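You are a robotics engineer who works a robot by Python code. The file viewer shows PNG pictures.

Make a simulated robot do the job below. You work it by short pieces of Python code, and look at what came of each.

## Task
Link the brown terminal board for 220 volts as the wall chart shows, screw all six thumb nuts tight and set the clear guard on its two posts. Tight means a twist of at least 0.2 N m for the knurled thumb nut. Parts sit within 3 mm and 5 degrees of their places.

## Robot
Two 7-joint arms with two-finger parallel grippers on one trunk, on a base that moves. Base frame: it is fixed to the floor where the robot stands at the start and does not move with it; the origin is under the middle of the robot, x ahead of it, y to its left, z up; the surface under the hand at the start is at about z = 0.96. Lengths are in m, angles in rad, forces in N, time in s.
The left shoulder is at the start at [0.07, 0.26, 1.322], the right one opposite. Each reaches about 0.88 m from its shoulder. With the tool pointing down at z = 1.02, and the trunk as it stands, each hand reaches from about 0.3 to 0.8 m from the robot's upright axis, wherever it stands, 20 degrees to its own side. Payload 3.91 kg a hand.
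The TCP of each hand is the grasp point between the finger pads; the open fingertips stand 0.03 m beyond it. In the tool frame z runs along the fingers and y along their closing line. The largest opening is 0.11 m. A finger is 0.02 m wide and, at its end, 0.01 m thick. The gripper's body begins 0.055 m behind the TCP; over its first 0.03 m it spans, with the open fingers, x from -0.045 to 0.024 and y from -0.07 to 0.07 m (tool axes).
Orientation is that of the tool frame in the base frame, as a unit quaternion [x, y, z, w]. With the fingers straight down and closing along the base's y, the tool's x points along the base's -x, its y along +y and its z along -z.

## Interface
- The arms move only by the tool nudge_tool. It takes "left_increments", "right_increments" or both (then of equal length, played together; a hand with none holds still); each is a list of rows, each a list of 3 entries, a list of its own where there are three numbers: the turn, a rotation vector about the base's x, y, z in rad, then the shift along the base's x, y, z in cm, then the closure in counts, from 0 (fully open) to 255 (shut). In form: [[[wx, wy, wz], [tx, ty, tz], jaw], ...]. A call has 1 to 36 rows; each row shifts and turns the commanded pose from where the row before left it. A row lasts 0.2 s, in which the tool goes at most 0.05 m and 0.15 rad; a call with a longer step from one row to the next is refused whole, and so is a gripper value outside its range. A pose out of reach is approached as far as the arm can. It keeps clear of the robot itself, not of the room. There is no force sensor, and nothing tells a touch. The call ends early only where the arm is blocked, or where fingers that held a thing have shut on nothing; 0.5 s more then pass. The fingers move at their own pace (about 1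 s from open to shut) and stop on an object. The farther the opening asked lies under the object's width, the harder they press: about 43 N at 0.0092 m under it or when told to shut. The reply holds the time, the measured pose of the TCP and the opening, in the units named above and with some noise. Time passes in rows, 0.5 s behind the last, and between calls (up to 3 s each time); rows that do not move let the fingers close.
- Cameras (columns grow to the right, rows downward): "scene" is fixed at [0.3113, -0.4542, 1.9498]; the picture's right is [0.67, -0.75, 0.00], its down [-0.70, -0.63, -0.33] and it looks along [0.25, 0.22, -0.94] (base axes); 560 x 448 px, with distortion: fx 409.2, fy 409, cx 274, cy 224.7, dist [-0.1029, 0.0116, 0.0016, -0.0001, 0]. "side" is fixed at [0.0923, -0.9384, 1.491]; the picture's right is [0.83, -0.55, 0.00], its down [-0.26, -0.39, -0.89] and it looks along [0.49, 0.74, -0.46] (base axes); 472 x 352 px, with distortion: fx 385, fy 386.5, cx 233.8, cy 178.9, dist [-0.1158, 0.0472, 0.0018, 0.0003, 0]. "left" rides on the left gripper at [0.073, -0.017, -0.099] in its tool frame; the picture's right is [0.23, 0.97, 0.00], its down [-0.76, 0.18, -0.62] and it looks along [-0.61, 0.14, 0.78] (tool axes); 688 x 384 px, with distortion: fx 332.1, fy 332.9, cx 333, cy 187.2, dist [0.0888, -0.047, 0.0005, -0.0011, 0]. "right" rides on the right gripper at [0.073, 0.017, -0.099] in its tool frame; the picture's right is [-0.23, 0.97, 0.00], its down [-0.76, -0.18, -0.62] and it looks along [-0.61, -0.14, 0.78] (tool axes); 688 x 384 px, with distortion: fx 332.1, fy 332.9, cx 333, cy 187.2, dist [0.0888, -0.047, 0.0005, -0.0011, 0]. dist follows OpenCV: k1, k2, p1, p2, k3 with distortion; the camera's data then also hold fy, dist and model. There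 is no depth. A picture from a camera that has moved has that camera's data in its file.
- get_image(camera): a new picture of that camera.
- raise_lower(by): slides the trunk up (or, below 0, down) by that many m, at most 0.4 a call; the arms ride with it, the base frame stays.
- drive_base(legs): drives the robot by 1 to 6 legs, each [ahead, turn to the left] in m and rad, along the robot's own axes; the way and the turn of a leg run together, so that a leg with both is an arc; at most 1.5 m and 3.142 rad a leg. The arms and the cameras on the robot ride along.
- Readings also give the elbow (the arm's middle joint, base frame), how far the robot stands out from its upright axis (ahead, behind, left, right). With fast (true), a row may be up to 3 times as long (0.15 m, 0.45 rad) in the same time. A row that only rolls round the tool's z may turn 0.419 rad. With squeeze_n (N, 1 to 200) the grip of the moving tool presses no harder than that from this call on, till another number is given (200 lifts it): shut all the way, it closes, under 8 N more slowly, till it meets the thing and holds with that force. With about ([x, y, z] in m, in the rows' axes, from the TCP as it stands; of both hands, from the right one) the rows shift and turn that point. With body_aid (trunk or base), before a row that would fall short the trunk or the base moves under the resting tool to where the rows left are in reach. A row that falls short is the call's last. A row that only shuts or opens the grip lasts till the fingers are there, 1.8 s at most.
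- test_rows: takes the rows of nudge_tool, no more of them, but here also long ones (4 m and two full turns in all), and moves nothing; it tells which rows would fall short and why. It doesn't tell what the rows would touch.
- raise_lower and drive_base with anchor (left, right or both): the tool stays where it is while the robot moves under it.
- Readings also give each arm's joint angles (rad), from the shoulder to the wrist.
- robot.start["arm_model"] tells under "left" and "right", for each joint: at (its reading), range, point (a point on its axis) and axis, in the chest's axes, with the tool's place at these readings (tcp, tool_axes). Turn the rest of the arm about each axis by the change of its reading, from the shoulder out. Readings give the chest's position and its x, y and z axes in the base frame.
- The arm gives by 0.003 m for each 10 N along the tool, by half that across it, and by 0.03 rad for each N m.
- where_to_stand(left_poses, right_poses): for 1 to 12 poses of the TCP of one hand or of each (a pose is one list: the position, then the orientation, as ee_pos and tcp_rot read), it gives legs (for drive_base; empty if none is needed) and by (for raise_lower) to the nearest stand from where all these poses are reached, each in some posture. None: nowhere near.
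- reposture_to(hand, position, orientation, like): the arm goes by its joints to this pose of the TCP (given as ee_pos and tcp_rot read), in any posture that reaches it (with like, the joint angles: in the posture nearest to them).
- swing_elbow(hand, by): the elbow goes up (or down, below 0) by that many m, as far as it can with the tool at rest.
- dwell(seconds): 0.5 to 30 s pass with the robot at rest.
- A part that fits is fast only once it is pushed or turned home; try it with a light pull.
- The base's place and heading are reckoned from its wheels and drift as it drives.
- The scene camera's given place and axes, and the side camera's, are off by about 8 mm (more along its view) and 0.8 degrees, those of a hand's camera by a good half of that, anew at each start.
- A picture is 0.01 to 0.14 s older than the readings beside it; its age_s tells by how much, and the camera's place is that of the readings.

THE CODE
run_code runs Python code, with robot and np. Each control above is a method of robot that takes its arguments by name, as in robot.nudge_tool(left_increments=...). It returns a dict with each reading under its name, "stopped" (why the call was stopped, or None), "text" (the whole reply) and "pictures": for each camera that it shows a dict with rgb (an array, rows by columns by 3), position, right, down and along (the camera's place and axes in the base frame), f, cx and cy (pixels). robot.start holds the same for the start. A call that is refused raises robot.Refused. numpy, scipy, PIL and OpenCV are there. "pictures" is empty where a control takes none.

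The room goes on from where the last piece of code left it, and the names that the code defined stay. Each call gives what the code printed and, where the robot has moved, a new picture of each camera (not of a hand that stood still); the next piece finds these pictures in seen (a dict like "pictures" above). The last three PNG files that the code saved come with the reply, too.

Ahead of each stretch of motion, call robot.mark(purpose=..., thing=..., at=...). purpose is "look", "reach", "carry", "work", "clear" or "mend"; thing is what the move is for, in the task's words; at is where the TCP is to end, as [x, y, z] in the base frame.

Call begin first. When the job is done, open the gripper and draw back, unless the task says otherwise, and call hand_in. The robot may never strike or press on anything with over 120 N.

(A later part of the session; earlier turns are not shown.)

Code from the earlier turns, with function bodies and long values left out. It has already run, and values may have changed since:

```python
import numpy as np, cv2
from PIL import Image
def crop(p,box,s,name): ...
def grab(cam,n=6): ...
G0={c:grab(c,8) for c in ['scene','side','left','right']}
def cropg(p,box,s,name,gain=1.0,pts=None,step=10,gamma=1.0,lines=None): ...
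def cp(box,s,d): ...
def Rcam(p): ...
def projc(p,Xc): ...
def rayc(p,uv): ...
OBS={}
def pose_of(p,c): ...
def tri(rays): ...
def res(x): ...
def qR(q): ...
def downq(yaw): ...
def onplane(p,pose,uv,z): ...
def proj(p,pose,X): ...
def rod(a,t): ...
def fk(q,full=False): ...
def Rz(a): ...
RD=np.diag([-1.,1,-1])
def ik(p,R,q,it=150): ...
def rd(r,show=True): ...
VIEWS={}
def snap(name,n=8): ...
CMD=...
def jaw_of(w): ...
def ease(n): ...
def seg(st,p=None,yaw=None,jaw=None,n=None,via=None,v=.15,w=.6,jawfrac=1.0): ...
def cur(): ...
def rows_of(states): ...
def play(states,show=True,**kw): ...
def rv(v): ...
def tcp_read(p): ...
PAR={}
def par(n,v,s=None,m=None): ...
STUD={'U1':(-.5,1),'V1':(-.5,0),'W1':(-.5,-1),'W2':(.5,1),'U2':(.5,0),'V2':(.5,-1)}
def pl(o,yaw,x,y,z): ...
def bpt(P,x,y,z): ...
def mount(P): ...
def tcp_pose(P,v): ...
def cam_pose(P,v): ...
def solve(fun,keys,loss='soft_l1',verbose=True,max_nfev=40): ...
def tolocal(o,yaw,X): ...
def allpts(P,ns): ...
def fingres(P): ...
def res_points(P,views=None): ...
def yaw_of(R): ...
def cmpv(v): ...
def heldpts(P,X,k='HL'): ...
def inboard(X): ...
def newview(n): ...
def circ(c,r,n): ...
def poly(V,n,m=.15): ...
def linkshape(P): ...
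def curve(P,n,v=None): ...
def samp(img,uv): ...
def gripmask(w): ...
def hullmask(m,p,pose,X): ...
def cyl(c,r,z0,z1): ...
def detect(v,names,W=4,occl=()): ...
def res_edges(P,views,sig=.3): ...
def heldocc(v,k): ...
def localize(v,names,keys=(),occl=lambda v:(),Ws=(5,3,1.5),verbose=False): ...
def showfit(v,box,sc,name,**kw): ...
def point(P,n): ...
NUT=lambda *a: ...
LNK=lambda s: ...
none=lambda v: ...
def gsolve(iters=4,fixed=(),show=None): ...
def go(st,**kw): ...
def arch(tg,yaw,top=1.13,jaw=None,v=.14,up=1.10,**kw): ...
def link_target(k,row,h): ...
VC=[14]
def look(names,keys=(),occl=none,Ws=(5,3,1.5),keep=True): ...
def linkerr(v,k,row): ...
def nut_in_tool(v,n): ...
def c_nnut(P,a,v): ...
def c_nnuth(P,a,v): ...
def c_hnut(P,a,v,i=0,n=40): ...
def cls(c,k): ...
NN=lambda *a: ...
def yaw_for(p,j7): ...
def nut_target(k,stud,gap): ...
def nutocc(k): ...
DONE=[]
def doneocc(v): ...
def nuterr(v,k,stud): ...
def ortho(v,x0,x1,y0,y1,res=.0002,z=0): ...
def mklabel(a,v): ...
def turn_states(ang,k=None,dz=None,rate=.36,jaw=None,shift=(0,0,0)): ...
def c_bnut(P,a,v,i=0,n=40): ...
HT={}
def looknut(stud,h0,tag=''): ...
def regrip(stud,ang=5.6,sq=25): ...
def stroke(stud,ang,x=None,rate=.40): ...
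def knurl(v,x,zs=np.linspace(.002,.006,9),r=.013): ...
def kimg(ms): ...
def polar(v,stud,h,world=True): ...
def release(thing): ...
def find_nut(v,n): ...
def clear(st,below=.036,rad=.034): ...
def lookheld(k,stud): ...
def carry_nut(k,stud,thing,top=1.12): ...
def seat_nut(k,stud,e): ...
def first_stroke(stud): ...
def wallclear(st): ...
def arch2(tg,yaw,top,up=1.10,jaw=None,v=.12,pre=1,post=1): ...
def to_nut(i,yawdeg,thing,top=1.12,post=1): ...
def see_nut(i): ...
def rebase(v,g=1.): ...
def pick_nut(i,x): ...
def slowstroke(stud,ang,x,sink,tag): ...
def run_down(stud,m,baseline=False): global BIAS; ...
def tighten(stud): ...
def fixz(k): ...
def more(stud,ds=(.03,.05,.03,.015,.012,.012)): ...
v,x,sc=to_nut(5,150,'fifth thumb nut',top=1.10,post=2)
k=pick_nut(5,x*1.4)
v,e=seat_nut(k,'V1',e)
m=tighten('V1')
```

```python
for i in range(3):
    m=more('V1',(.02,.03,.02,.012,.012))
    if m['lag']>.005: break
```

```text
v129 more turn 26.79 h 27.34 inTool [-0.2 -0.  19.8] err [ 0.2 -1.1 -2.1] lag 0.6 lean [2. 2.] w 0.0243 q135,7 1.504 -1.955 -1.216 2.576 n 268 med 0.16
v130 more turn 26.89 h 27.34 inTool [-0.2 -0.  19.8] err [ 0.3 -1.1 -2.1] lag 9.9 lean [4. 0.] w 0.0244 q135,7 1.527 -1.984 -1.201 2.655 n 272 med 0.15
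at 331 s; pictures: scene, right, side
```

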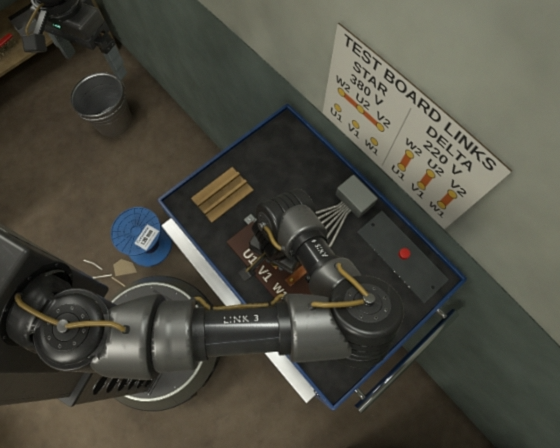

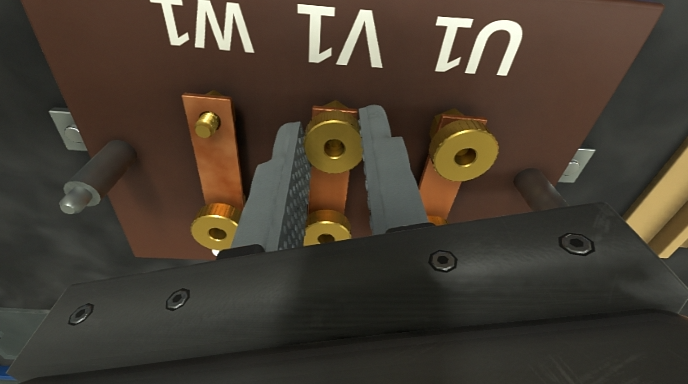

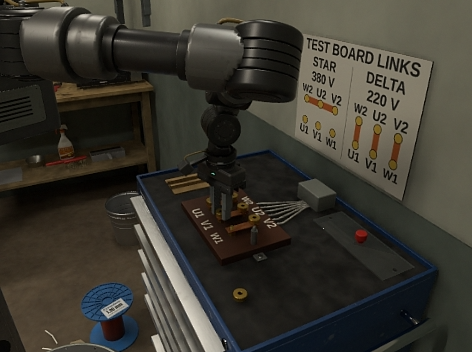

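```python
g=point(PAR,'N6')+[0,0,.021];w1=point(PAR,'W1')+[0,0,.042];yw=yaw_for(w1,-2.8);print(np.degrees(yw))
sv=dict(CMD)
for top,up,yd in[(1.08,1.08,160),(1.08,1.08,200),(1.08,1.08,120)]:
    CMD.update(sv);a=arch2([g[0],g[1],1.014],np.radians(yd),top,up=up,post=2);clear(a);a=a[1::3]+[a[-1],(g,a[-1][1],a[-1][2])]
    CMD.update(p=g,yaw=a[-1][1]);b=arch2(w1,yw,top,up=up,post=2)
    try: clear(b)
    except AssertionError: pass
    b=b[1::3]+[b[-1]]+[(w1-[0,0,.01],yw-2.8,255),(w1-[0,0,.01],yw-5.6,255)]
    CMD.update(sv);print(top,yd,robot.test_rows(right_increments=rows_of(a+b))['text'])
for s in np.linspace(0,1,6):
    pp=CMD['p']*(1-s)+g*s;pp[2]=1.07 if s<1 else 1.0
    print(pp,ik(Rz(-.252)@(pp-[.029,.004,1.402]),Rz(-.252+np.pi)@RD,[1.5,.8,-1.8,1.5,-1,0,0])[0])
```

```text
312.45891775048506
rows 22 post clearance mm 17
rows 22 post clearance mm 10
1.08 160 every row is in reach
rows 27 post clearance mm 17
rows 18 post clearance mm 10
1.08 200 every row is in reach
rows 18 post clearance mm 17
rows 27 post clearance mm 10
1.08 120 every row is in reach
[ 0.4813 -0.2917  1.07  ] [ 1.7341  1.126  -2.0903  2.2496 -1.2332 -0.1738 -0.2434]
[ 0.4628 -0.3344  1.07  ] [ 1.7034  1.2851 -2.0352  2.2746 -1.2858 -0.1863 -0.365 ]
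[ 0.4443 -0.3771  1.07  ] [ 1.5487  1.4466 -1.8394  2.2747 -1.3482 -0.1883 -0.5116]
[ 0.4258 -0.4198  1.07  ] [ 0.8663  1.5883 -1.1687  2.25   -1.3254 -0.1789 -0.6769]
[ 0.4073 -0.4625  1.07  ] [ 0.1191  1.8192 -0.7276  2.2102 -0.9353 -0.1332 -0.8308]
[ 0.3888 -0.5052  1.    ] [ 0.4894  1.7233 -1.2773  2.0284 -0.7969 -0.1893 -1.0665]
at 331 s; pictures: scene, side
```

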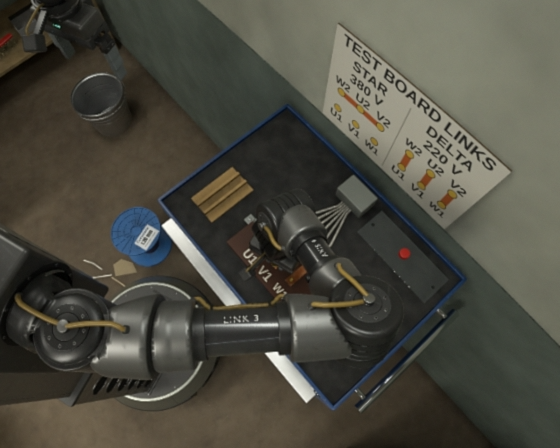

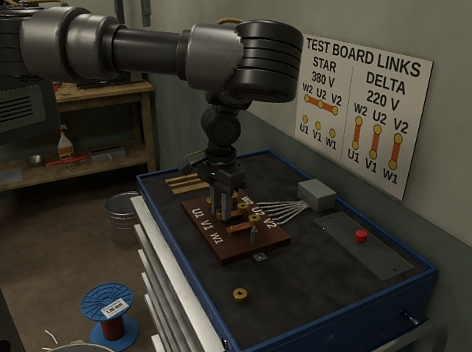

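```python
release('fifth thumb nut');DONE.append('V1')
m=looknut('V1',HT['V1'],'free');rebase(m['v'],.7)
def clear2(st,skip,below=.036,rad=.032):
    P=np.array([CMD['p']]+[s[0] for s in st]);P=np.vstack([np.linspace(a,b,6) for a,b in zip(P,P[1:])])
    w=min(np.maximum(np.linalg.norm(P[:,:2]-point(PAR,n)[:2],axis=1)-rad-.013,P[:,2]-below-1.0056).min() for n in STUD if n!=skip);print('nut clearance',w);assert w>.006
robot.mark(purpose='reach',thing='sixth thumb nut',at=g.tolist())
st=arch2([g[0],g[1],1.017],np.radians(160),1.085,up=1.095,post=2);clear(st);clear2(st,'V1')
r=go(st);v,x,sc=see_nut(6)
```

```text
v131 free turn 26.89 h 27.38 inTool [ 0.1  0.3 19.6] err [ 0.5 -1.4 -2.3] lag -8.3 lean [ 3. -1.] w 0.0385 q135,7 1.525 -1.983 -1.201 2.672 n 281 med 0.16
rebased mm [ 0.4 -1.  -1.6]
rows 22 post clearance mm 24
nut clearance 0.009372409656538972
t 335.9 stop None pos [0.3894, -0.5077, 1.0171] yaw 159.61 lean [ 0.0036 -0.0027] w 0.0385 
   q [1.323, 1.758, -1.887, 2.042, -1.045, -0.199, -0.738] chest [0.0288, 0.0052, 1.4034]
   cmd [ 0.3888 -0.5052  1.017 ] 160.00 166.9090909090909  err mm [ 0.6 -2.5  0.1]
nut found at offset mm 0.8 0.8 score 0.98
nut in tool mm [-0.43 -2.74 44.44]
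at 336 s; pictures: scene, right, side, a.png
```

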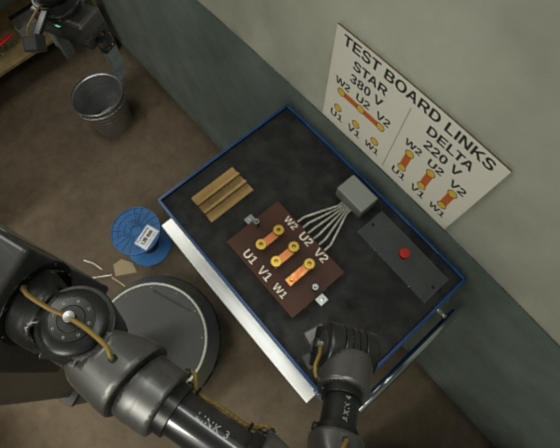

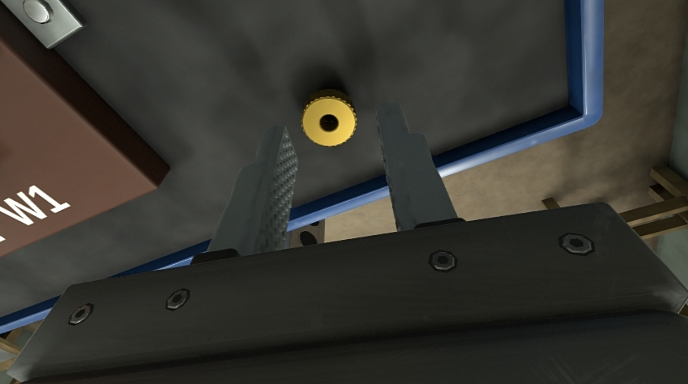

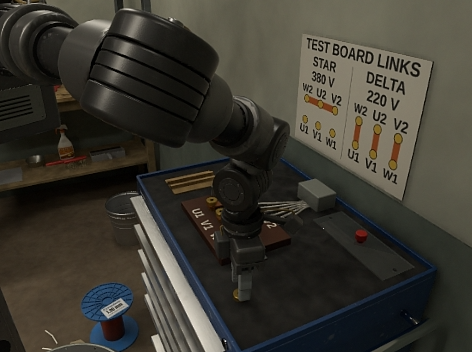

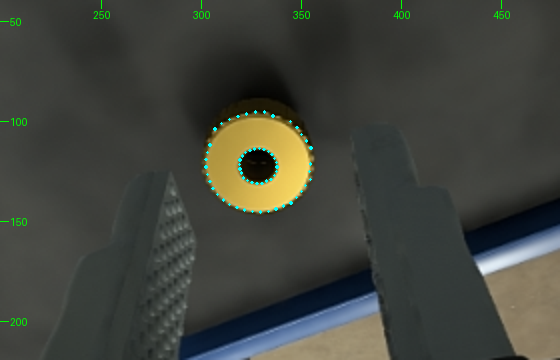

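```python
SC1=grab('scene')
rebase(v,.6)
k=pick_nut(6,x*1.3);fixz(k)
tg,yaw=nut_target(k,'W1',.008)
robot.mark(purpose='carry',thing='sixth thumb nut, onto stud W1',at=(tg-[0,0,.0105]).tolist())
a=CMD['p']
st=seg(cur(),tg,yaw=yaw,via=[[a[0],a[1],1.08],[a[0],a[1]+.03,1.08],[tg[0]-.04,tg[1],1.085],[tg[0],tg[1],1.08]],v=.11);clear(st);clear2(st,'W1')
r=go(st);v,e=lookheld(k,'W1');showfit(v,(0,0,688,260),2,'b.png')
```

```text
rebased mm [ 0.2 -1.4  0.1]
t 337.2 stop None pos [0.3899, -0.5037, 0.9941] yaw 159.61 lean [ 0.0052 -0.005 ] w 0.0385 
   q [1.285, 1.71, -1.946, 2.011, -0.949, -0.225, -0.742] chest [0.0288, 0.0053, 1.4034]
   cmd [ 0.3894 -0.5044  0.9939] 160.00 166.9090909090909  err mm [0.5 0.7 0.2]
t 338.3 stop None pos [0.3898, -0.5038, 0.9946] yaw 159.61 lean [ 0.0052 -0.005 ] w 0.0246 
   q [1.285, 1.712, -1.944, 2.011, -0.951, -0.222, -0.742] chest [0.0287, 0.0054, 1.4034]
   cmd [ 0.3894 -0.5044  0.9939] 160.00 255  err mm [0.4 0.6 0.7]
H6 [-0.3872 -0.1228 22.2398]
rows 25 post clearance mm 17
nut clearance 0.011092661046125355
t 343.6 stop None pos [0.4747, -0.347, 1.0428] yaw -48.16 lean [0.0016 0.0037] w 0.0246 
   q [1.325, 1.307, -1.656, 2.171, -1.34, -0.234, -2.779] chest [0.0307, 0.0039, 1.4024]
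   cmd [ 0.4736 -0.3483  1.0429] 312.41 255  err mm [ 1.1  1.3 -0.1]
v135 n 248 med 0.18078417448927972 {'c_v135': [-0.63, 0.12, -0.03, -0.03, -0.05, 0.31], 'H6': [0.02, -0.02, 21.66]}
v135 r1 [ 1.1  1.3 -0.1] r2 [ 0.7  2.9 -0.1] fit [0.9 2.1 0.2] dyaw mrad -9.5 lean [1.9 4. ]
nut bottom - stud tip mm [0.28 2.02 8.18]
at 344 s; pictures: scene, right, side, b.png
```

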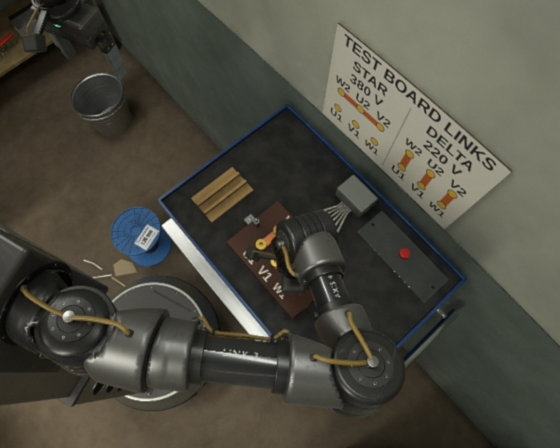

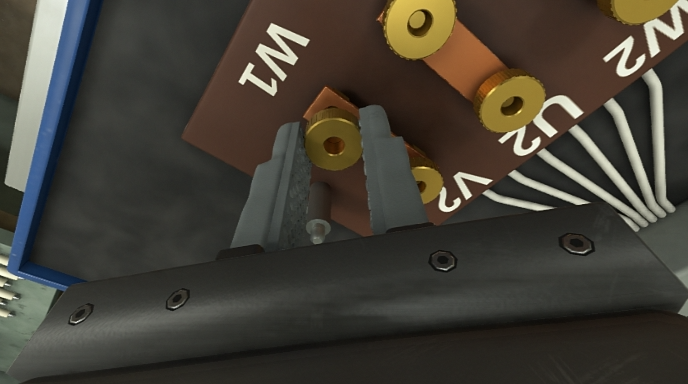

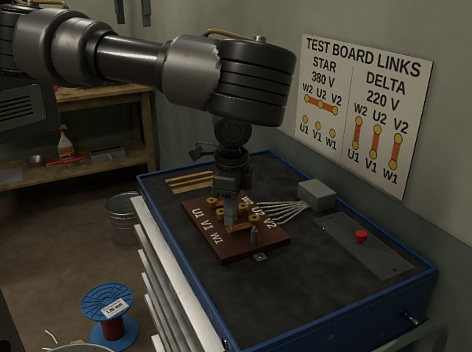

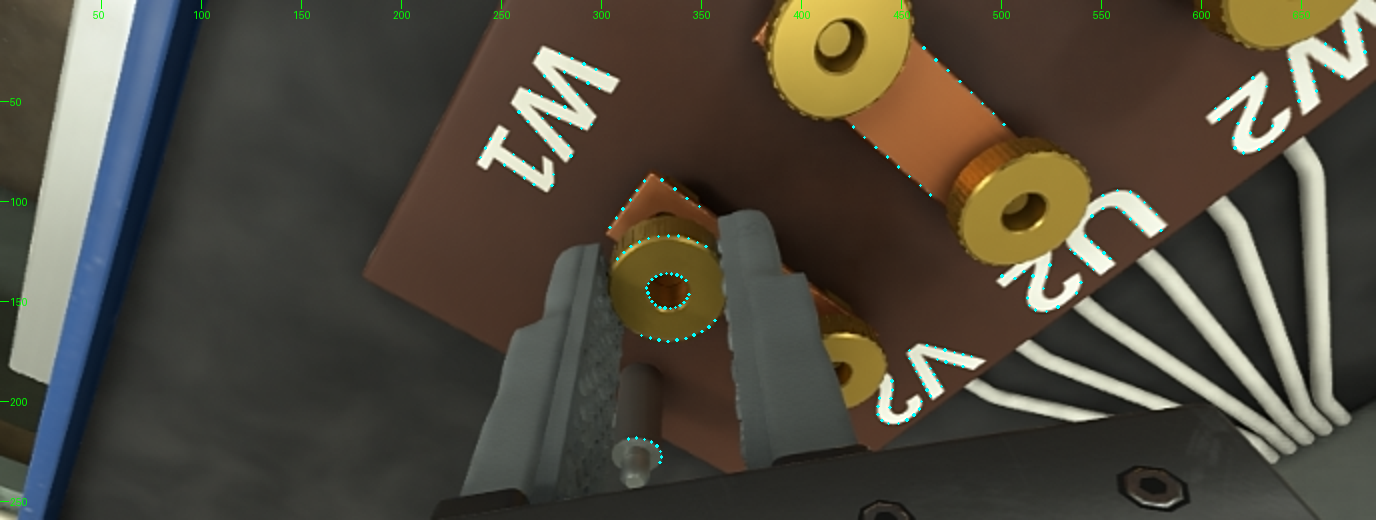

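```python
v,e=seat_nut(k,'W1',e*[1,1.3,1])
assert e[2]<-.0015 and np.hypot(*e[:2])<.0009
robot.mark(purpose='work',thing='screw the sixth thumb nut tight on W1',at=(CMD['p']-[0,0,.004]).tolist())
m=first_stroke('W1')
```

```text
v136 n 242 med 0.15997584400424517 {'c_v136': [-0.79, -0.39, 0.07, 0.63, 0.08, -0.54], 'H6': [0.02, -0.04, 21.66]}
v136 r1 [-1.   1.3  0.8] r2 [-1.9  1.7 -0.4] fit [-0.8  1.6 -0.3] dyaw mrad -11.2 lean [2.5 4. ]
nut bottom - stud tip mm [-1.63  0.11  2.48]
v137 n 242 med 0.18134137869193756 {'c_v137': [-0.53, -0.94, 0.12, 0.62, 0.09, -0.43], 'H6': [0.02, -0.02, 21.66]}
v137 r1 [-1.5  1.5  1.5] r2 [-2.3  2.   0.4] fit [-1.3  1.8  0.5] dyaw mrad -11.0 lean [1.6 3.5]
nut bottom - stud tip mm [-1.16  0.32  2.64]
Traceback (most recent call last):
  File "code74", line 2, in <module>
    v,e=seat_nut(k,'W1',e*[1,1.3,1])
        ~~~~~~~~^^^^^^^^^^^^^^^^^^^^
  File "code54", line 6, in seat_nut
    assert np.hypot(*e[:2])<.0011
           ^^^^^^^^^^^^^^^^^^^^^^
AssertionError
at 345 s; pictures: scene, right, side
```

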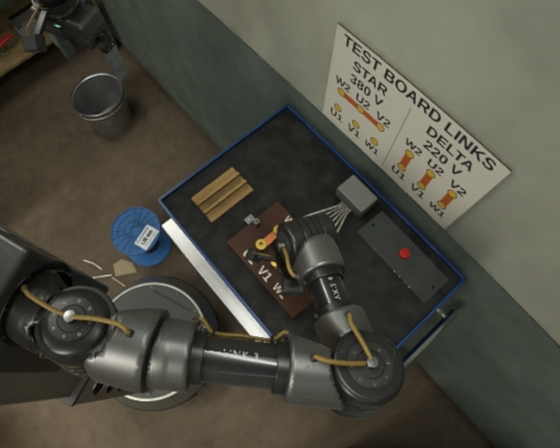

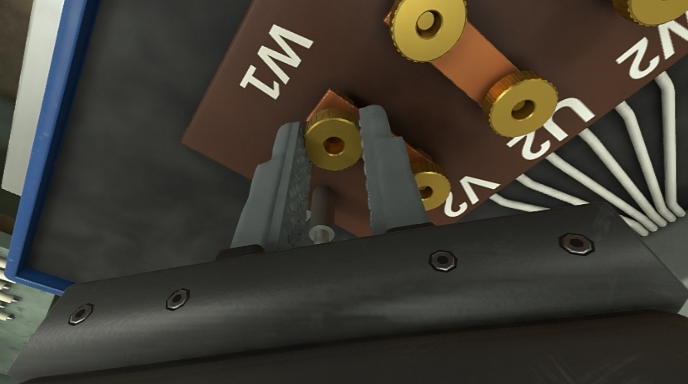

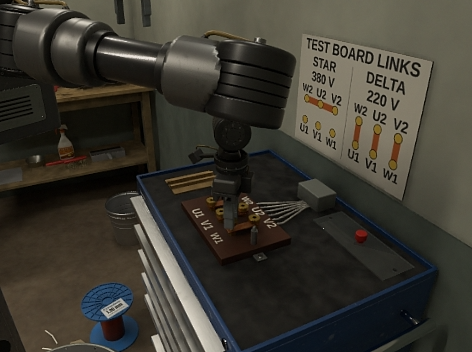

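```python
e=nuterr('v137',k,'W1')
v,e=seat_nut(k,'W1',e*[.9,.9,1])
assert e[2]<-.0015 and np.hypot(*e[:2])<.0009
robot.mark(purpose='work',thing='screw the sixth thumb nut tight on W1',at=(CMD['p']-[0,0,.004]).tolist())
m=first_stroke('W1')
```

```text
nut bottom - stud tip mm [-1.16  0.32  2.64]
v138 n 244 med 0.184034199209534 {'c_v138': [-0.79, -0.46, 0.41, 0.39, 0.02, 0.49], 'H6': [0.03, -0.06, 21.66]}
v138 r1 [0.  2.4 0.7] r2 [-1.3  2.6 -0.6] fit [-0.3  2.5  0.6] dyaw mrad -11.4 lean [2.8 3.8]
nut bottom - stud tip mm [0.38 0.79 2.68]
v139 n 240 med 0.18342977723711476 {'c_v139': [-0.63, -0.42, -0.0, 0.61, -0.19, -0.0], 'H6': [0.02, -0.02, 21.66]}
v139 r1 [-1.3  2.9 -0.5] r2 [-1.   4.2  0.5] fit [-0.5  3.4  0. ] dyaw mrad -10.8 lean [1.5 4. ]
nut bottom - stud tip mm [-0.03  1.26  1.26]
Traceback (most recent call last):
  File "code75", line 3, in <module>
    v,e=seat_nut(k,'W1',e*[.9,.9,1])
        ~~~~~~~~^^^^^^^^^^^^^^^^^^^^
  File "code54", line 6, in seat_nut
    assert np.hypot(*e[:2])<.0011
           ^^^^^^^^^^^^^^^^^^^^^^
AssertionError
at 346 s; pictures: scene, side
```

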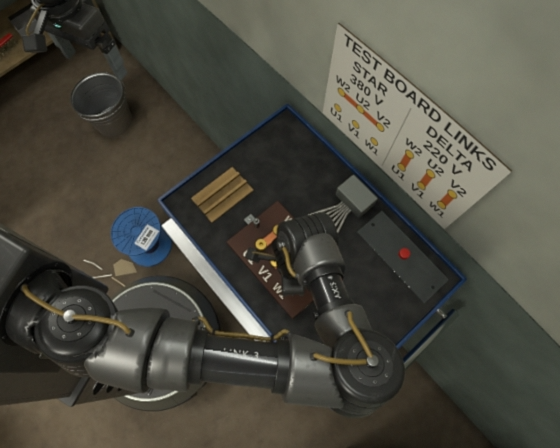

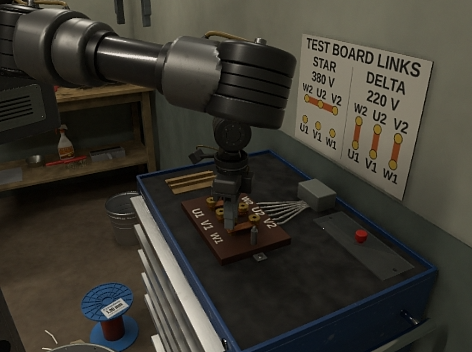

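```python
e=nuterr('v139',k,'W1')
tg=CMD['p']+[0,-.0008,-.0042-e[2]]
r=play(seg(cur(),tg,via=[tg+[0,0,.0054]],n=4));v,e=lookheld(k,'W1')
showfit(v,(180,40,480,220),3,'b.png')
assert e[2]<-.0015 and np.hypot(*e[:2])<.0009
robot.mark(purpose='work',thing='screw the sixth thumb nut tight on W1',at=(CMD['p']-[0,0,.004]).tolist())
m=first_stroke('W1')
```

```text
nut bottom - stud tip mm [-0.03  1.26  1.26]
t 347.4 stop None pos [0.4741, -0.3487, 1.0327] yaw -48.31 lean [0.0035 0.0028] w 0.0246 
   q [1.295, 1.306, -1.663, 2.149, -1.307, -0.255, -2.806] chest [0.0285, 0.0035, 1.4035]
   cmd [ 0.4747 -0.3512  1.0307] 312.41 255  err mm [-0.6  2.5  2. ]
v140 n 226 med 0.15989031472751056 {'c_v140': [-0.53, -0.41, 0.25, 0.7, -0.54, 0.06], 'H6': [0.24, -0.02, 21.66]}
v140 r1 [-0.6  2.5  2. ] r2 [-1.6  4.3  1.6] fit [-0.4  2.9  1.8] dyaw mrad -11.1 lean [1.2 3. ]
nut bottom - stud tip mm [-0.03  0.16 -2.37]
v141 tip turn 0.00 h 32.31 inTool [ 0.1 -0.1 22. ] err [-0.5  2.9  1.8] lag -10.9 lean [1. 3.] w 0.0246 q135,7 1.295 -1.663 -1.307 -2.806 n 224 med 0.16
v142 turn turn 5.60 h 31.28 inTool [ 0.  -0.1 22. ] err [-0.5  3.   0.8] lag -11.8 lean [0. 6.] w 0.0246 q135,7 1.232 -1.59 -1.323 2.787 n 162 med 0.15
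sank mm 1.0246554029834585
at 352 s; pictures: scene, right, side, b.png, a.png
```

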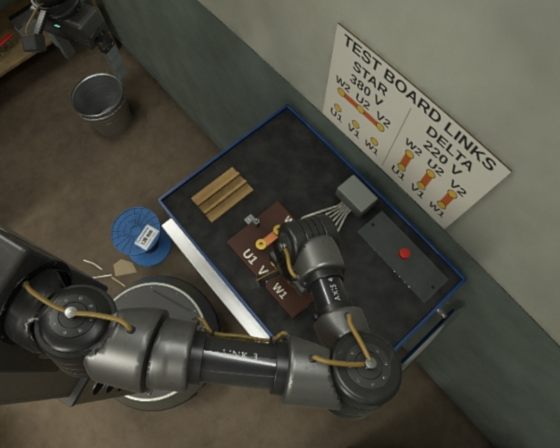

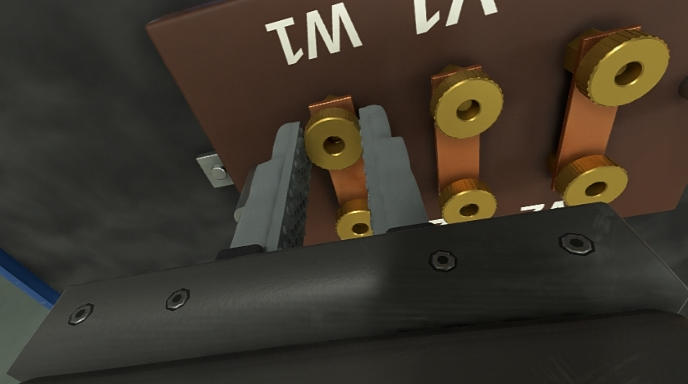

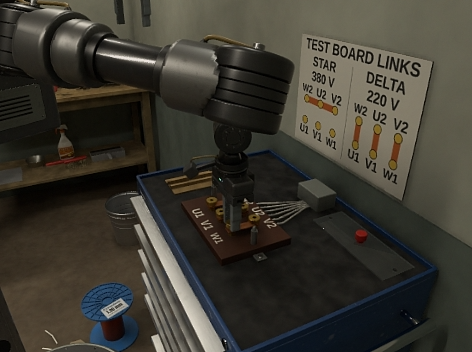

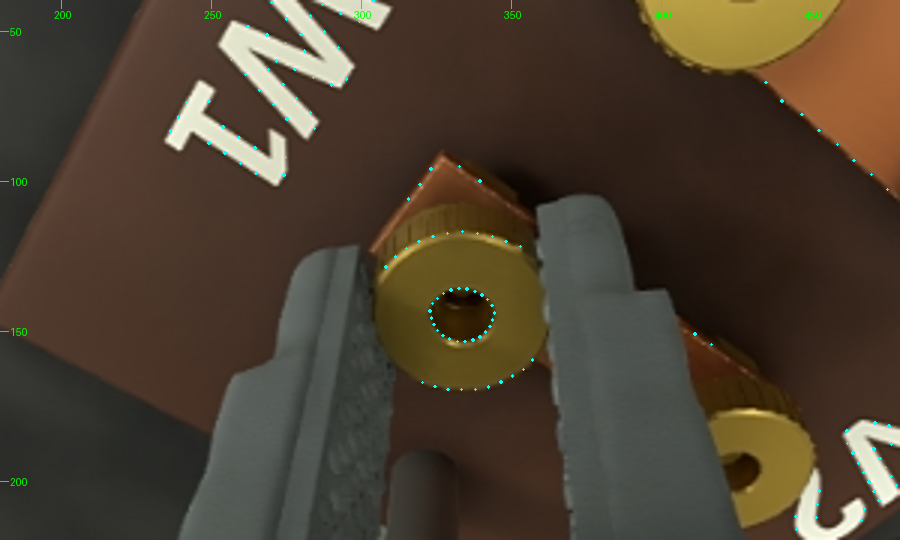

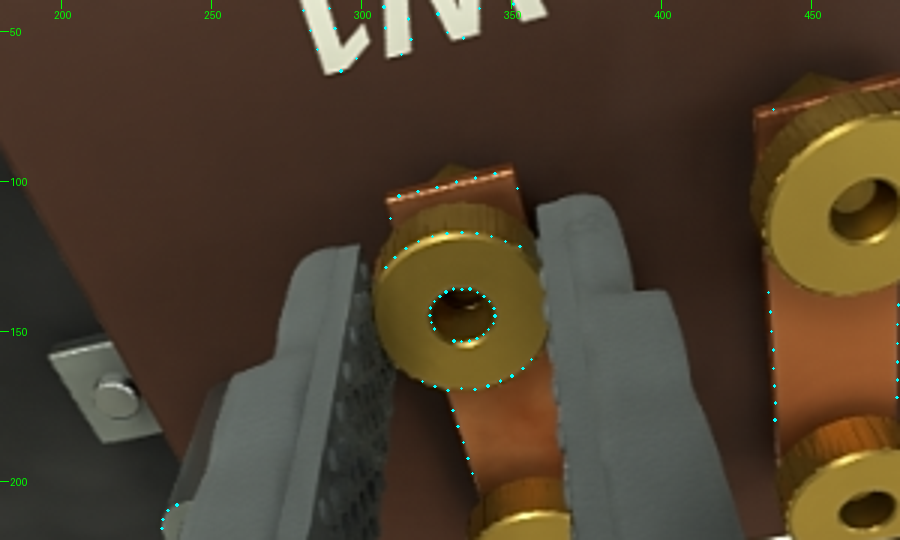

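```python
run_down('W1',m);m=tighten('W1')
for i in range(3):
    if m['lag']>.001: break
    m=more('W1',(.02,.03,.02,.012,.012))
```

```text
v143 grip turn 5.60 h 31.11 inTool [ 0.4 -0.  21.7] err [-0.1  1.8  0.3] lag -6.1 lean [-3.  0.] w 0.0248 q135,7 1.292 -1.667 -1.295 -2.817 n 220 med 0.15
v144 turn turn 11.20 h 30.14 inTool [ 0.5 -0.  21.5] err [0.  1.8 0.2] lag -11.7 lean [-1. -1.] w 0.0248 q135,7 1.246 -1.607 -1.314 2.786 n 164 med 0.15
v145 grip turn 11.20 h 30.00 inTool [-0.  -0.  21.4] err [-0.4  2.1 -0. ] lag -4.0 lean [-4.  2.] w 0.0248 q135,7 1.297 -1.67 -1.299 -2.813 n 214 med 0.17
v146 turn turn 16.80 h 28.96 inTool [ 0.  -0.1 21.5] err [-0.1  2.1  0.1] lag -13.4 lean [ 5. -0.] w 0.0248 q135,7 1.222 -1.583 -1.319 2.782 n 166 med 0.15
v147 grip turn 16.80 h 28.86 inTool [ 0.9 -0.  20.4] err [ 0.3  1.4 -1. ] lag -8.1 lean [-3. -0.] w 0.0245 q135,7 1.319 -1.712 -1.274 -2.822 n 210 med 0.18
v148 turn turn 22.40 h 27.84 inTool [ 0.9 -0.1 20.4] err [ 0.3  1.5 -0.9] lag -9.9 lean [-0.  2.] w 0.0242 q135,7 1.222 -1.593 -1.311 2.78 n 160 med 0.16
v149 grip turn 22.40 h 27.85 inTool [-0.2 -0.1 21.7] err [ 0.1  1.9 -0. ] lag -10.2 lean [ 2. -1.] w 0.0242 q135,7 1.292 -1.674 -1.29 -1.819 n 167 med 0.20
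v150 tight turn 26.70 h 27.38 inTool [-0.  -0.  20.7] err [ 0.4  1.9 -0.9] lag 1.1 lean [6. 1.] w 0.0246 q135,7 1.21 -1.578 -1.316 2.466 n 250 med 0.14
at 384 s; pictures: scene, right, side, a.png
```

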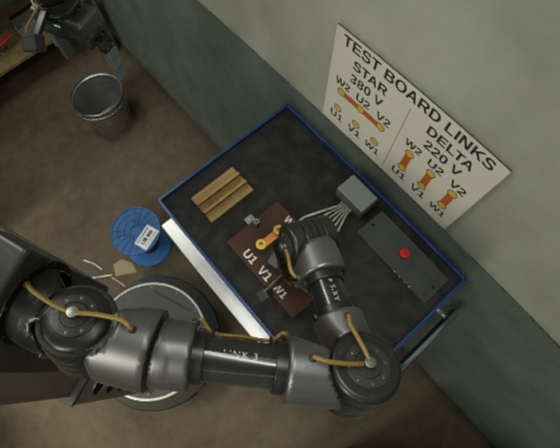

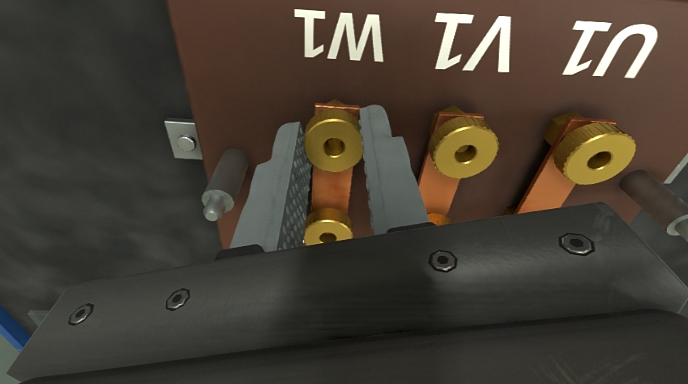

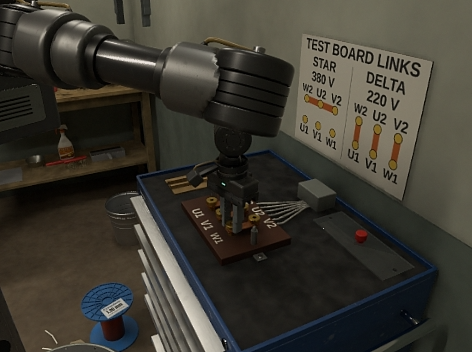

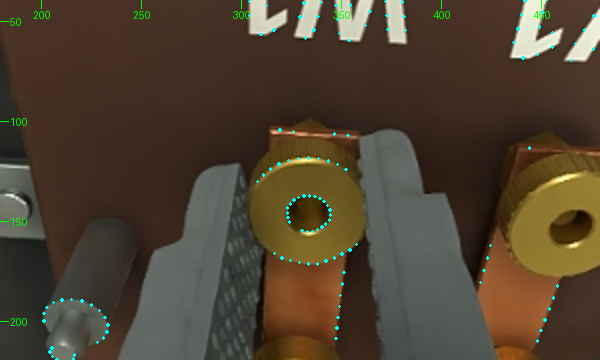

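```python
m=more('W1',(.03,.06,.05,.025,.012,.012))
release('sixth thumb nut');DONE.append('W1')
m=looknut('W1',HT['W1'],'free');rebase(m['v'],.9);CMD['yaw']-=.010
K=point(PAR,'K');print(K,PAR['G'])
g=K+[0,.001,.018]
st=arch2([g[0],g[1],1.028],np.radians(5),1.10,up=1.11);clear(st);clear2(st,'W1');print('wall',wallclear(st))
tx=robot.test_rows(right_increments=rows_of(st+[(g,st[-1][1],st[-1][2])]))['text'];print(tx)
if tx.startswith('every'):
    robot.mark(purpose='reach',thing='clear guard, by its red knob',at=g.tolist())
    r=play(st);VC[0]+=1;v='v%d'%VC[0];p=newview(v);print(v)
    cropg(p,(40,0,640,260),2.7,'a.png',step=50,gain=1.5,pts=proj(p,cam_pose(PAR,v),allpts(PAR,['K','Gp','Gm','Gnl','Gnr','Gfl','Gfr'])))
```

```text
v151 more turn 26.89 h 27.33 inTool [-0.3 -0.  20.8] err [ 0.   1.9 -0.8] lag -4.0 lean [ 3. -2.] w 0.0248 q135,7 1.201 -1.567 -1.314 2.656 n 204 med 0.17
v152 free turn 26.89 h 27.27 inTool [-0.1  2.1 20.6] err [ 0.1 -0.2 -1.1] lag -14.2 lean [ 3. -2.] w 0.0383 q135,7 1.199 -1.567 -1.314 2.662 n 197 med 0.18
rebased mm [ 0.1 -0.2 -1. ]
[ 0.7116 -0.5154  0.9842] [ 0.7116 -0.5154  0.9613 -0.1471  0.0449  0.1203  0.023 ]
rows 16 post clearance mm 9
nut clearance 0.009844448075308305
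wall 0.017778659693441057
every row is in reach
t 390.3 stop None pos [0.7112, -0.5137, 1.0263] yaw 5.27 lean [-0.0019 -0.0021] w 0.0383 
   q [1.45, 0.805, -2.185, 0.473, -1.119, 0.565, 1.559] chest [0.0285, 0.0036, 1.4037]
   cmd [ 0.7116 -0.5144  1.028 ] 5.00 166.9090909090909  err mm [-0.4  0.7 -1.7]
v153
at 390 s; pictures: scene, right, side, a.png
```

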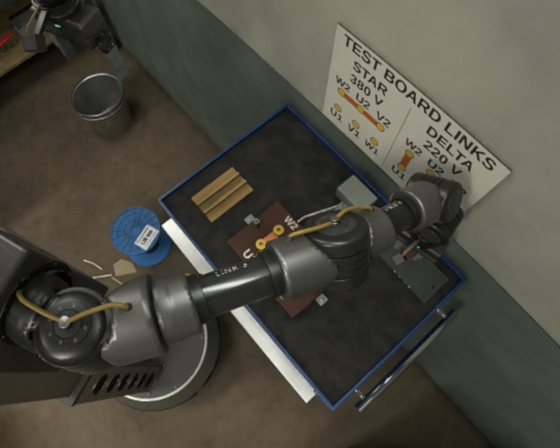

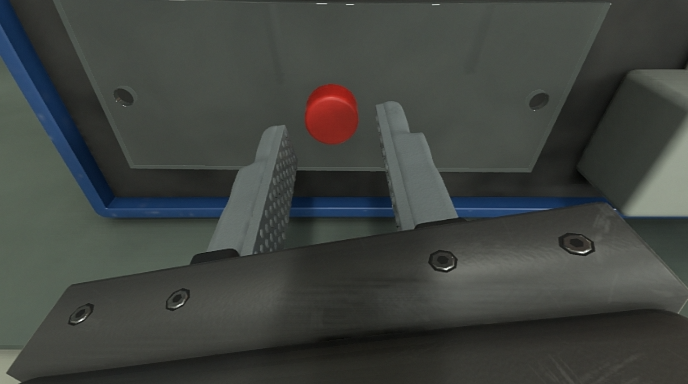

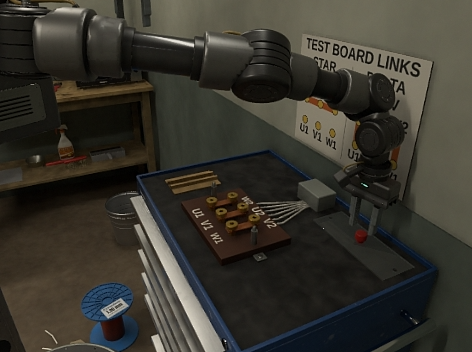

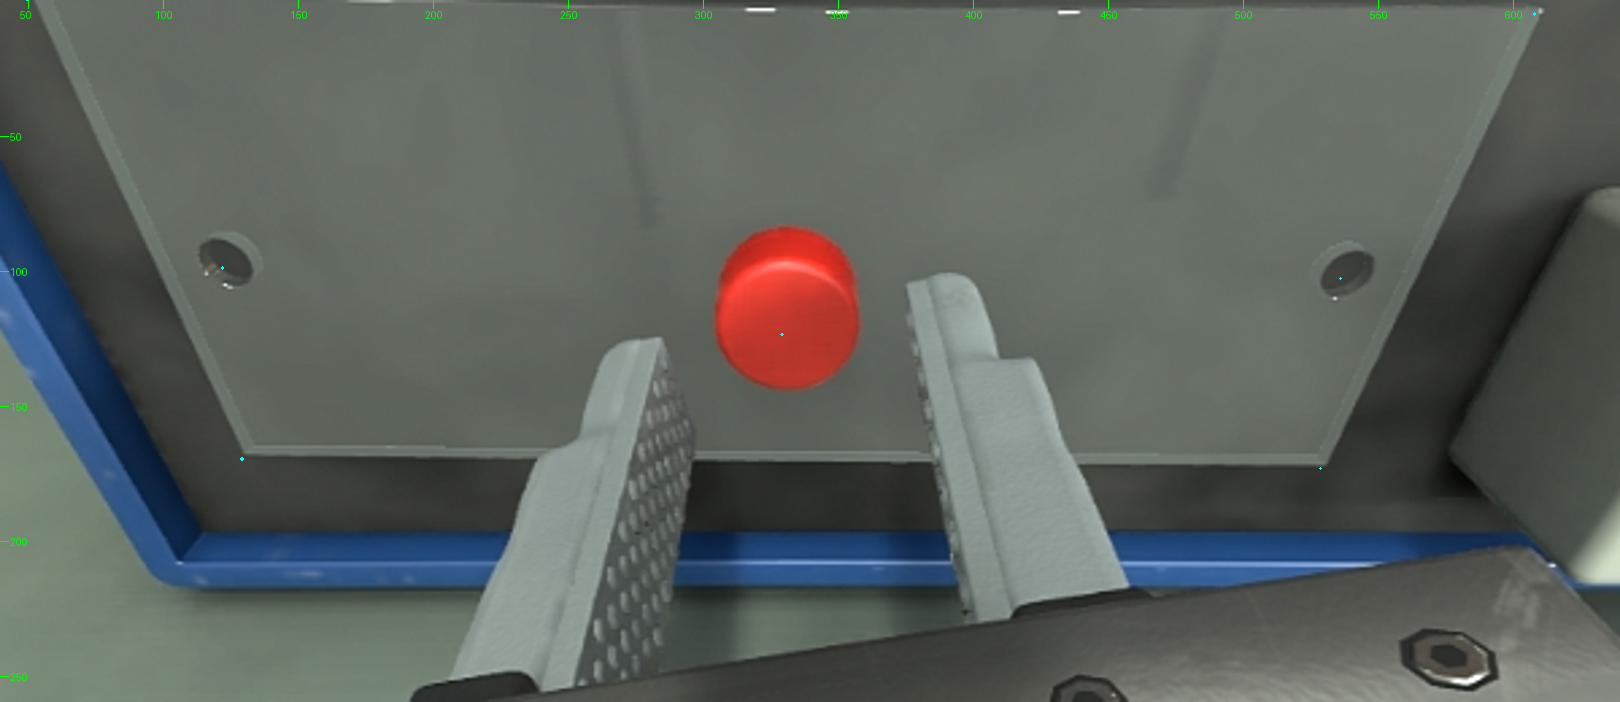

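```python
def tiles(p,cs,h=20,s=10,name='a.png',pts=None,lo=None):
    out=[]
    for c in cs:
        b=(int(c[0])-h,int(c[1])-h,int(c[0])+h,int(c[1])+h);a=p['rgbf'][max(0,b[1]):b[3],max(0,b[0]):b[2]];l,u=np.percentile(a,[.5,99.])
        out.append(np.array(cropg({'rgbf':np.clip((p['rgbf']-l+5)*255/(u-l+15),0,255)},b,s,None,step=10,pts=pts)));print(b)
    Image.fromarray(np.hstack(out)).save(name)
tiles(p,[(123,96),(539,100),(131,167),(531,171)])
cropg(p,(290,70,375,155),8,'b.png')
sd=grab('side');cropg(sd,(330,190,400,260),12,'c.png',gain=2)
```

```text
(103, 76, 143, 116)
(519, 80, 559, 120)
(111, 147, 151, 187)
(511, 151, 551, 191)
at 390 s; pictures: a.png, b.png, c.png
```

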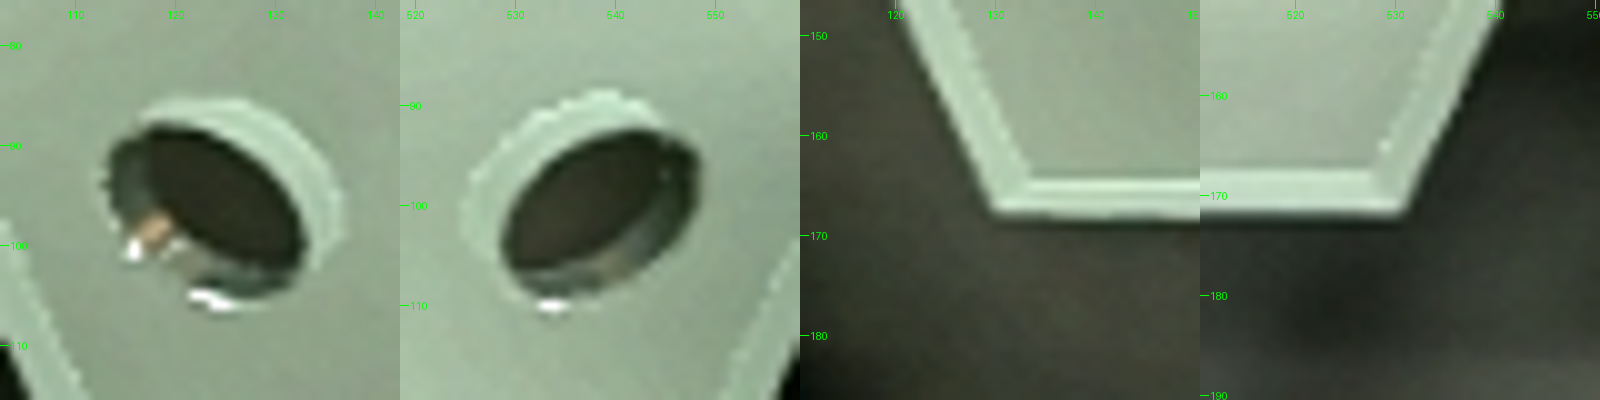

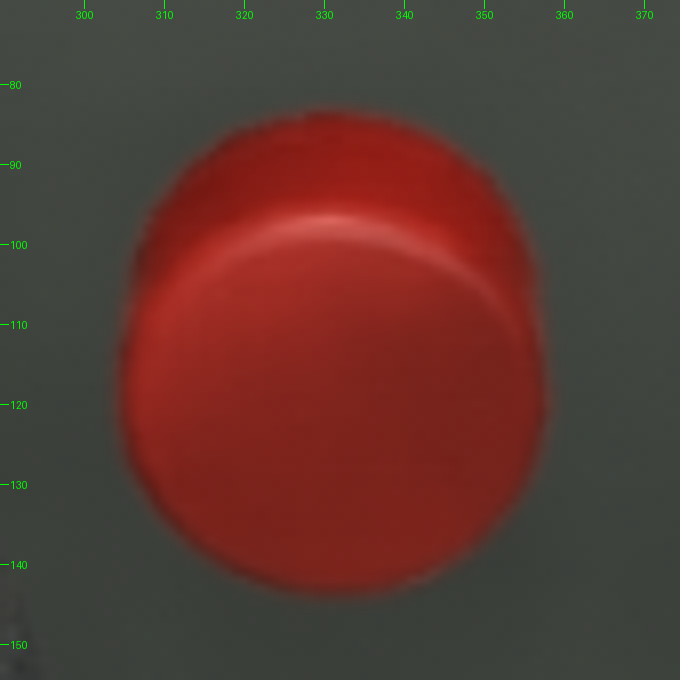

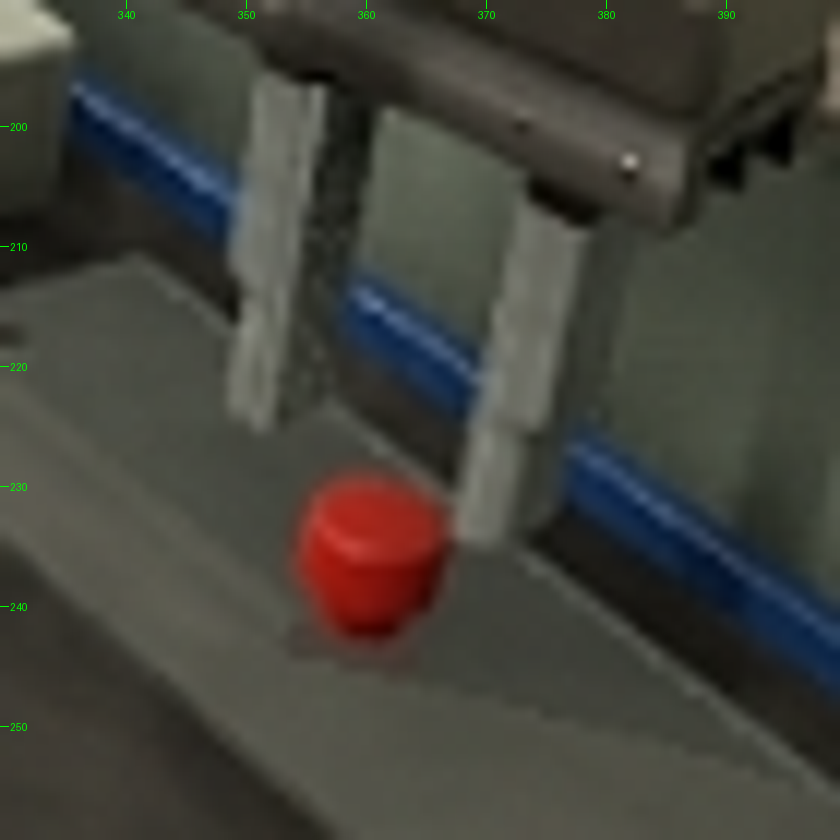

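```python
OBS[v]=dict(Gm=np.array([123.0,96.7]),Gp=np.array([538.7,101.2]),Gfr=np.array([129.7,167.9]),Gfl=np.array([531.2,171.9]),Gnl=np.array([610.3,3.3]),K=np.array([331,120.3]))
s,SD=solve(lambda P:res_points(P,[v,'v0','v1','side','scene']),['G','c_'+v])
print(res_points(PAR,[v]).round(1))
o,R=tcp_pose(PAR,v);x=R.T@(point(PAR,'K')-o);print('knob in tool',x*1e3)
tg=CMD['p']+(R@x)*[.8,.8,0]+[0,0,-(x[2]-.0155)]
assert np.hypot(*x[:2])<.004
r=go(seg(cur(),tg,via=[tg+[0,0,.02]],n=5))
r=play([(CMD['p'],CMD['yaw'],255)],squeeze_n=35)
VC[0]+=1;v='v%d'%VC[0];p=newview(v);print(v)
U=proj(p,cam_pose(PAR,v),allpts(PAR,['Gm','Gp','Gfr','Gfl']));tiles(p,U,pts=U)
```

```text
rms 0.9776449223095346 296
G [ 711.58 -515.33  961.44 -147.44   44.67  120.32   21.99] +- [0.17 0.12 0.22 0.88 0.09 0.11 0.36]
c_v153 [-0.39  0.96  0.54  0.78 -0.97  0.13] +- [0.81 1.22 0.85 0.2  0.16 0.23]
[-0.4  0.6 -1.   0.2  0.6 -0.5 -1.6 -1.   1.5 -0.5  0.3  1.6]
knob in tool [ 0.6413 -1.2608 43.2997]
t 391.5 stop None pos [0.7128, -0.5153, 0.9995] yaw 5.39 lean [ 0.0001 -0.002 ] w 0.0383 
   q [1.367, 0.745, -2.279, 0.367, -1.016, 0.696, 1.614] chest [0.0287, 0.0035, 1.4037]
   cmd [ 0.7113 -0.5153  1.0002] 5.00 166.9090909090909  err mm [ 1.5  0.  -0.7]
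t 392.7 stop None pos [0.713, -0.5156, 0.9994] yaw 5.04 lean [ 0.0021 -0.0019] w 0.0246 
   q [1.365, 0.74, -2.295, 0.358, -1.009, 0.712, 1.625] chest [0.0288, 0.0035, 1.4037]
   cmd [ 0.7113 -0.5153  1.0002] 5.00 255  err mm [ 1.7 -0.3 -0.8]
v154
(74, 101, 114, 141)
(549, 103, 589, 143)
(86, 177, 126, 217)
(537, 179, 577, 219)
at 393 s; pictures: scene, right, side, a.png
```

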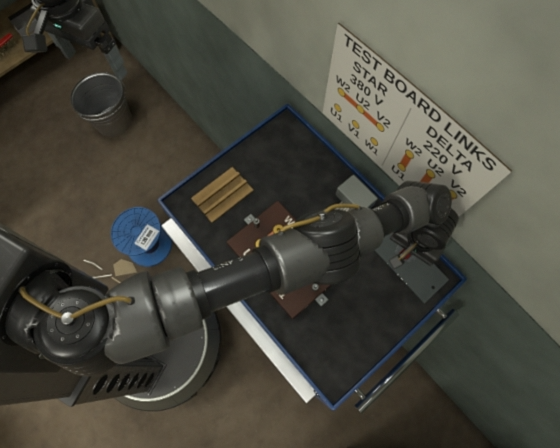

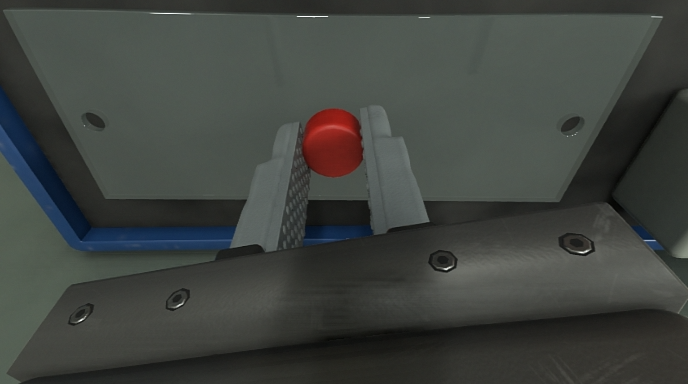

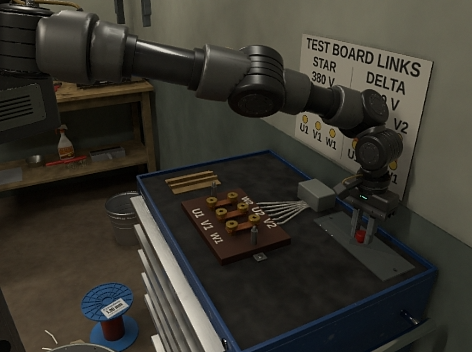

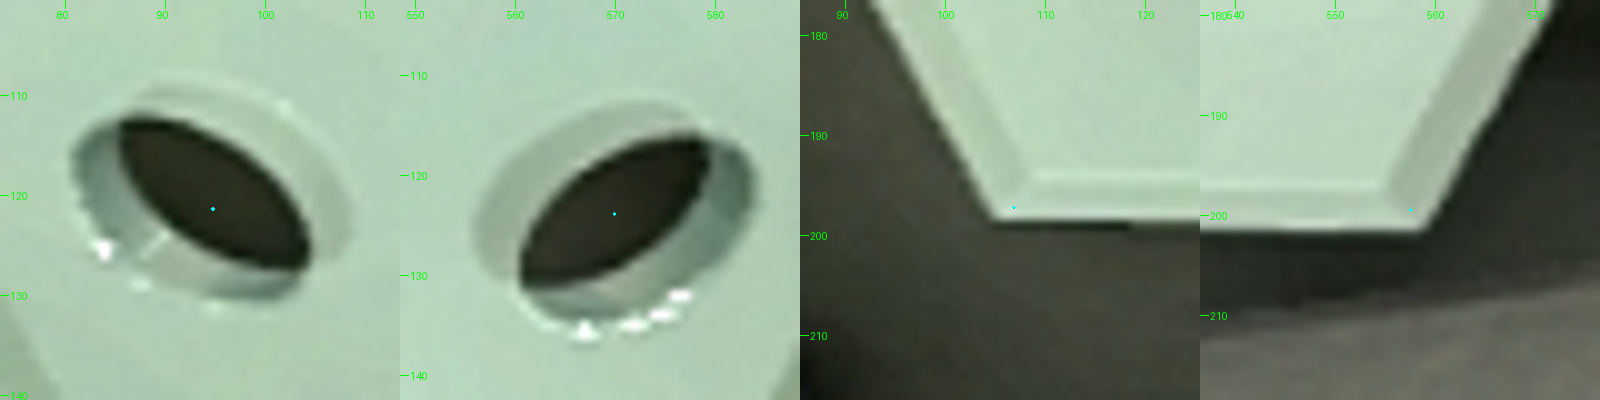

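```python
def gpts(P,X,k='HG'): h=P[k];return h[:3]+np.atleast_2d(X)@(rv(h[3:6])@RD).T
hy=PAR['post'][0];ga,gb=PAR['G'][4:6]
GX=dict(Gm=[0,-hy,0],Gp=[0,hy,0],Gfr=[ga,-gb,0],Gfl=[ga,gb,0],Gnl=[-ga,gb,0],Gnr=[-ga,-gb,0])
def fit_guard(ob):
    s,SD=solve(lambda P:((proj(G0['right'],mount(P),gpts(P,[GX[n] for n in ob]))-np.array(list(ob.values())))/np.array([[.2 if len(n)==2 else .4] for n in ob])).ravel(),['HG']);print(s.fun.round(1))
par('HG',[0,0,.038,0,0,.235],[1,1,1,.02,.03,1])
fit_guard(dict(Gm=(92.55,121.55),Gp=(572.45,125.5),Gfr=(104.7,198.6),Gfl=(558.9,201.7)))
BY=PAR['board'][3];yaw=BY+PAR['HG'][5];print(np.degrees(yaw))
tg=bpt(PAR,0,0,PAR['post'][1]+.004+.010)-Rz(yaw)@RD@PAR['HG'][:3]
a=CMD['p']
st=seg(cur(),tg,yaw=yaw,via=[[a[0]-.005,a[1],1.10],[a[0]-.04,a[1],1.125],[tg[0]+.02,tg[1]-.02,1.125],[tg[0],tg[1],1.11]],v=.09)
print(np.array([s[0] for s in st]));print(wallclear(st))
print('box corner',onplane(VIEWS['v153'],cam_pose(PAR,'v153'),[[577,167]],.958))
tx=robot.test_rows(right_increments=rows_of(st+[(tg-[0,0,.022],yaw,255)]))['text'];print(tx)
if tx.startswith('every'):
    robot.mark(purpose='carry',thing='clear guard, onto its two posts',at=(tg-[0,0,.02]).tolist())
    r=play(st);VC[0]+=1;v='v%d'%VC[0];p=newview(v);print(v)
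    U=proj(G0['right'],mount(PAR),gpts(PAR,[GX[n] for n in['Gm','Gp','Gfr','Gfl']]));tiles(p,U,pts=U)
    cropg(p,(0,0,688,260),2.3,'b.png',step=50,pts=proj(p,cam_pose(PAR,v),allpts(PAR,['PL','PR'])))
```

```text
rms 0.34340381611927817 14
HG [  1.38   0.24  36.65   6.16  -4.86 239.84] +- [0.1  0.35 0.09 4.01 4.75 2.29]
[ 0.1  0.2 -0.2  0.2 -0.6 -0.6  0.7 -0.5  0.   0.  -0.   0.3 -0.2  0. ]
5.977724896573792
[[ 0.7108 -0.5153  1.0075]
 [ 0.7099 -0.5152  1.0173]
 [ 0.7082 -0.5149  1.0294]
 [ 0.705  -0.5136  1.0435]
 [ 0.6994 -0.5103  1.0588]
 [ 0.6906 -0.5038  1.0736]
 [ 0.6787 -0.4935  1.0862]
 [ 0.6648 -0.4801  1.0958]
 [ 0.65   -0.4646  1.1028]
 [ 0.6347 -0.4478  1.1078]
 [ 0.6192 -0.4302  1.1112]
 [ 0.604  -0.4122  1.1132]
 [ 0.5891 -0.3943  1.1141]
 [ 0.5748 -0.3768  1.114 ]
 [ 0.5613 -0.36    1.1129]
 [ 0.5488 -0.3443  1.1109]
 [ 0.5375 -0.3299  1.1078]
 [ 0.5275 -0.3173  1.1035]
 [ 0.5194 -0.307   1.0974]
 [ 0.5137 -0.3     1.0893]
 [ 0.5113 -0.2972  1.0803]
 [ 0.5109 -0.2967  1.073 ]]
0.018455955230661014
box corner [[ 0.7764 -0.3749  0.958 ]]
every row is in reach
t 397.7 stop None pos [0.5107, -0.2965, 1.072] yaw 5.85 lean [ 0.0021 -0.0019] w 0.0246 
   q [1.752, 1.112, -2.087, 2.143, -1.227, -0.119, 2.71] chest [0.0293, 0.0032, 1.4002]
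   cmd [ 0.5109 -0.2967  1.073 ] 5.98 255  err mm [-0.2  0.2 -1. ]
v155
(72, 101, 112, 141)
(552, 105, 592, 145)
(84, 178, 124, 218)
(539, 181, 579, 221)
at 398 s; pictures: scene, right, side, a.png, b.png
```

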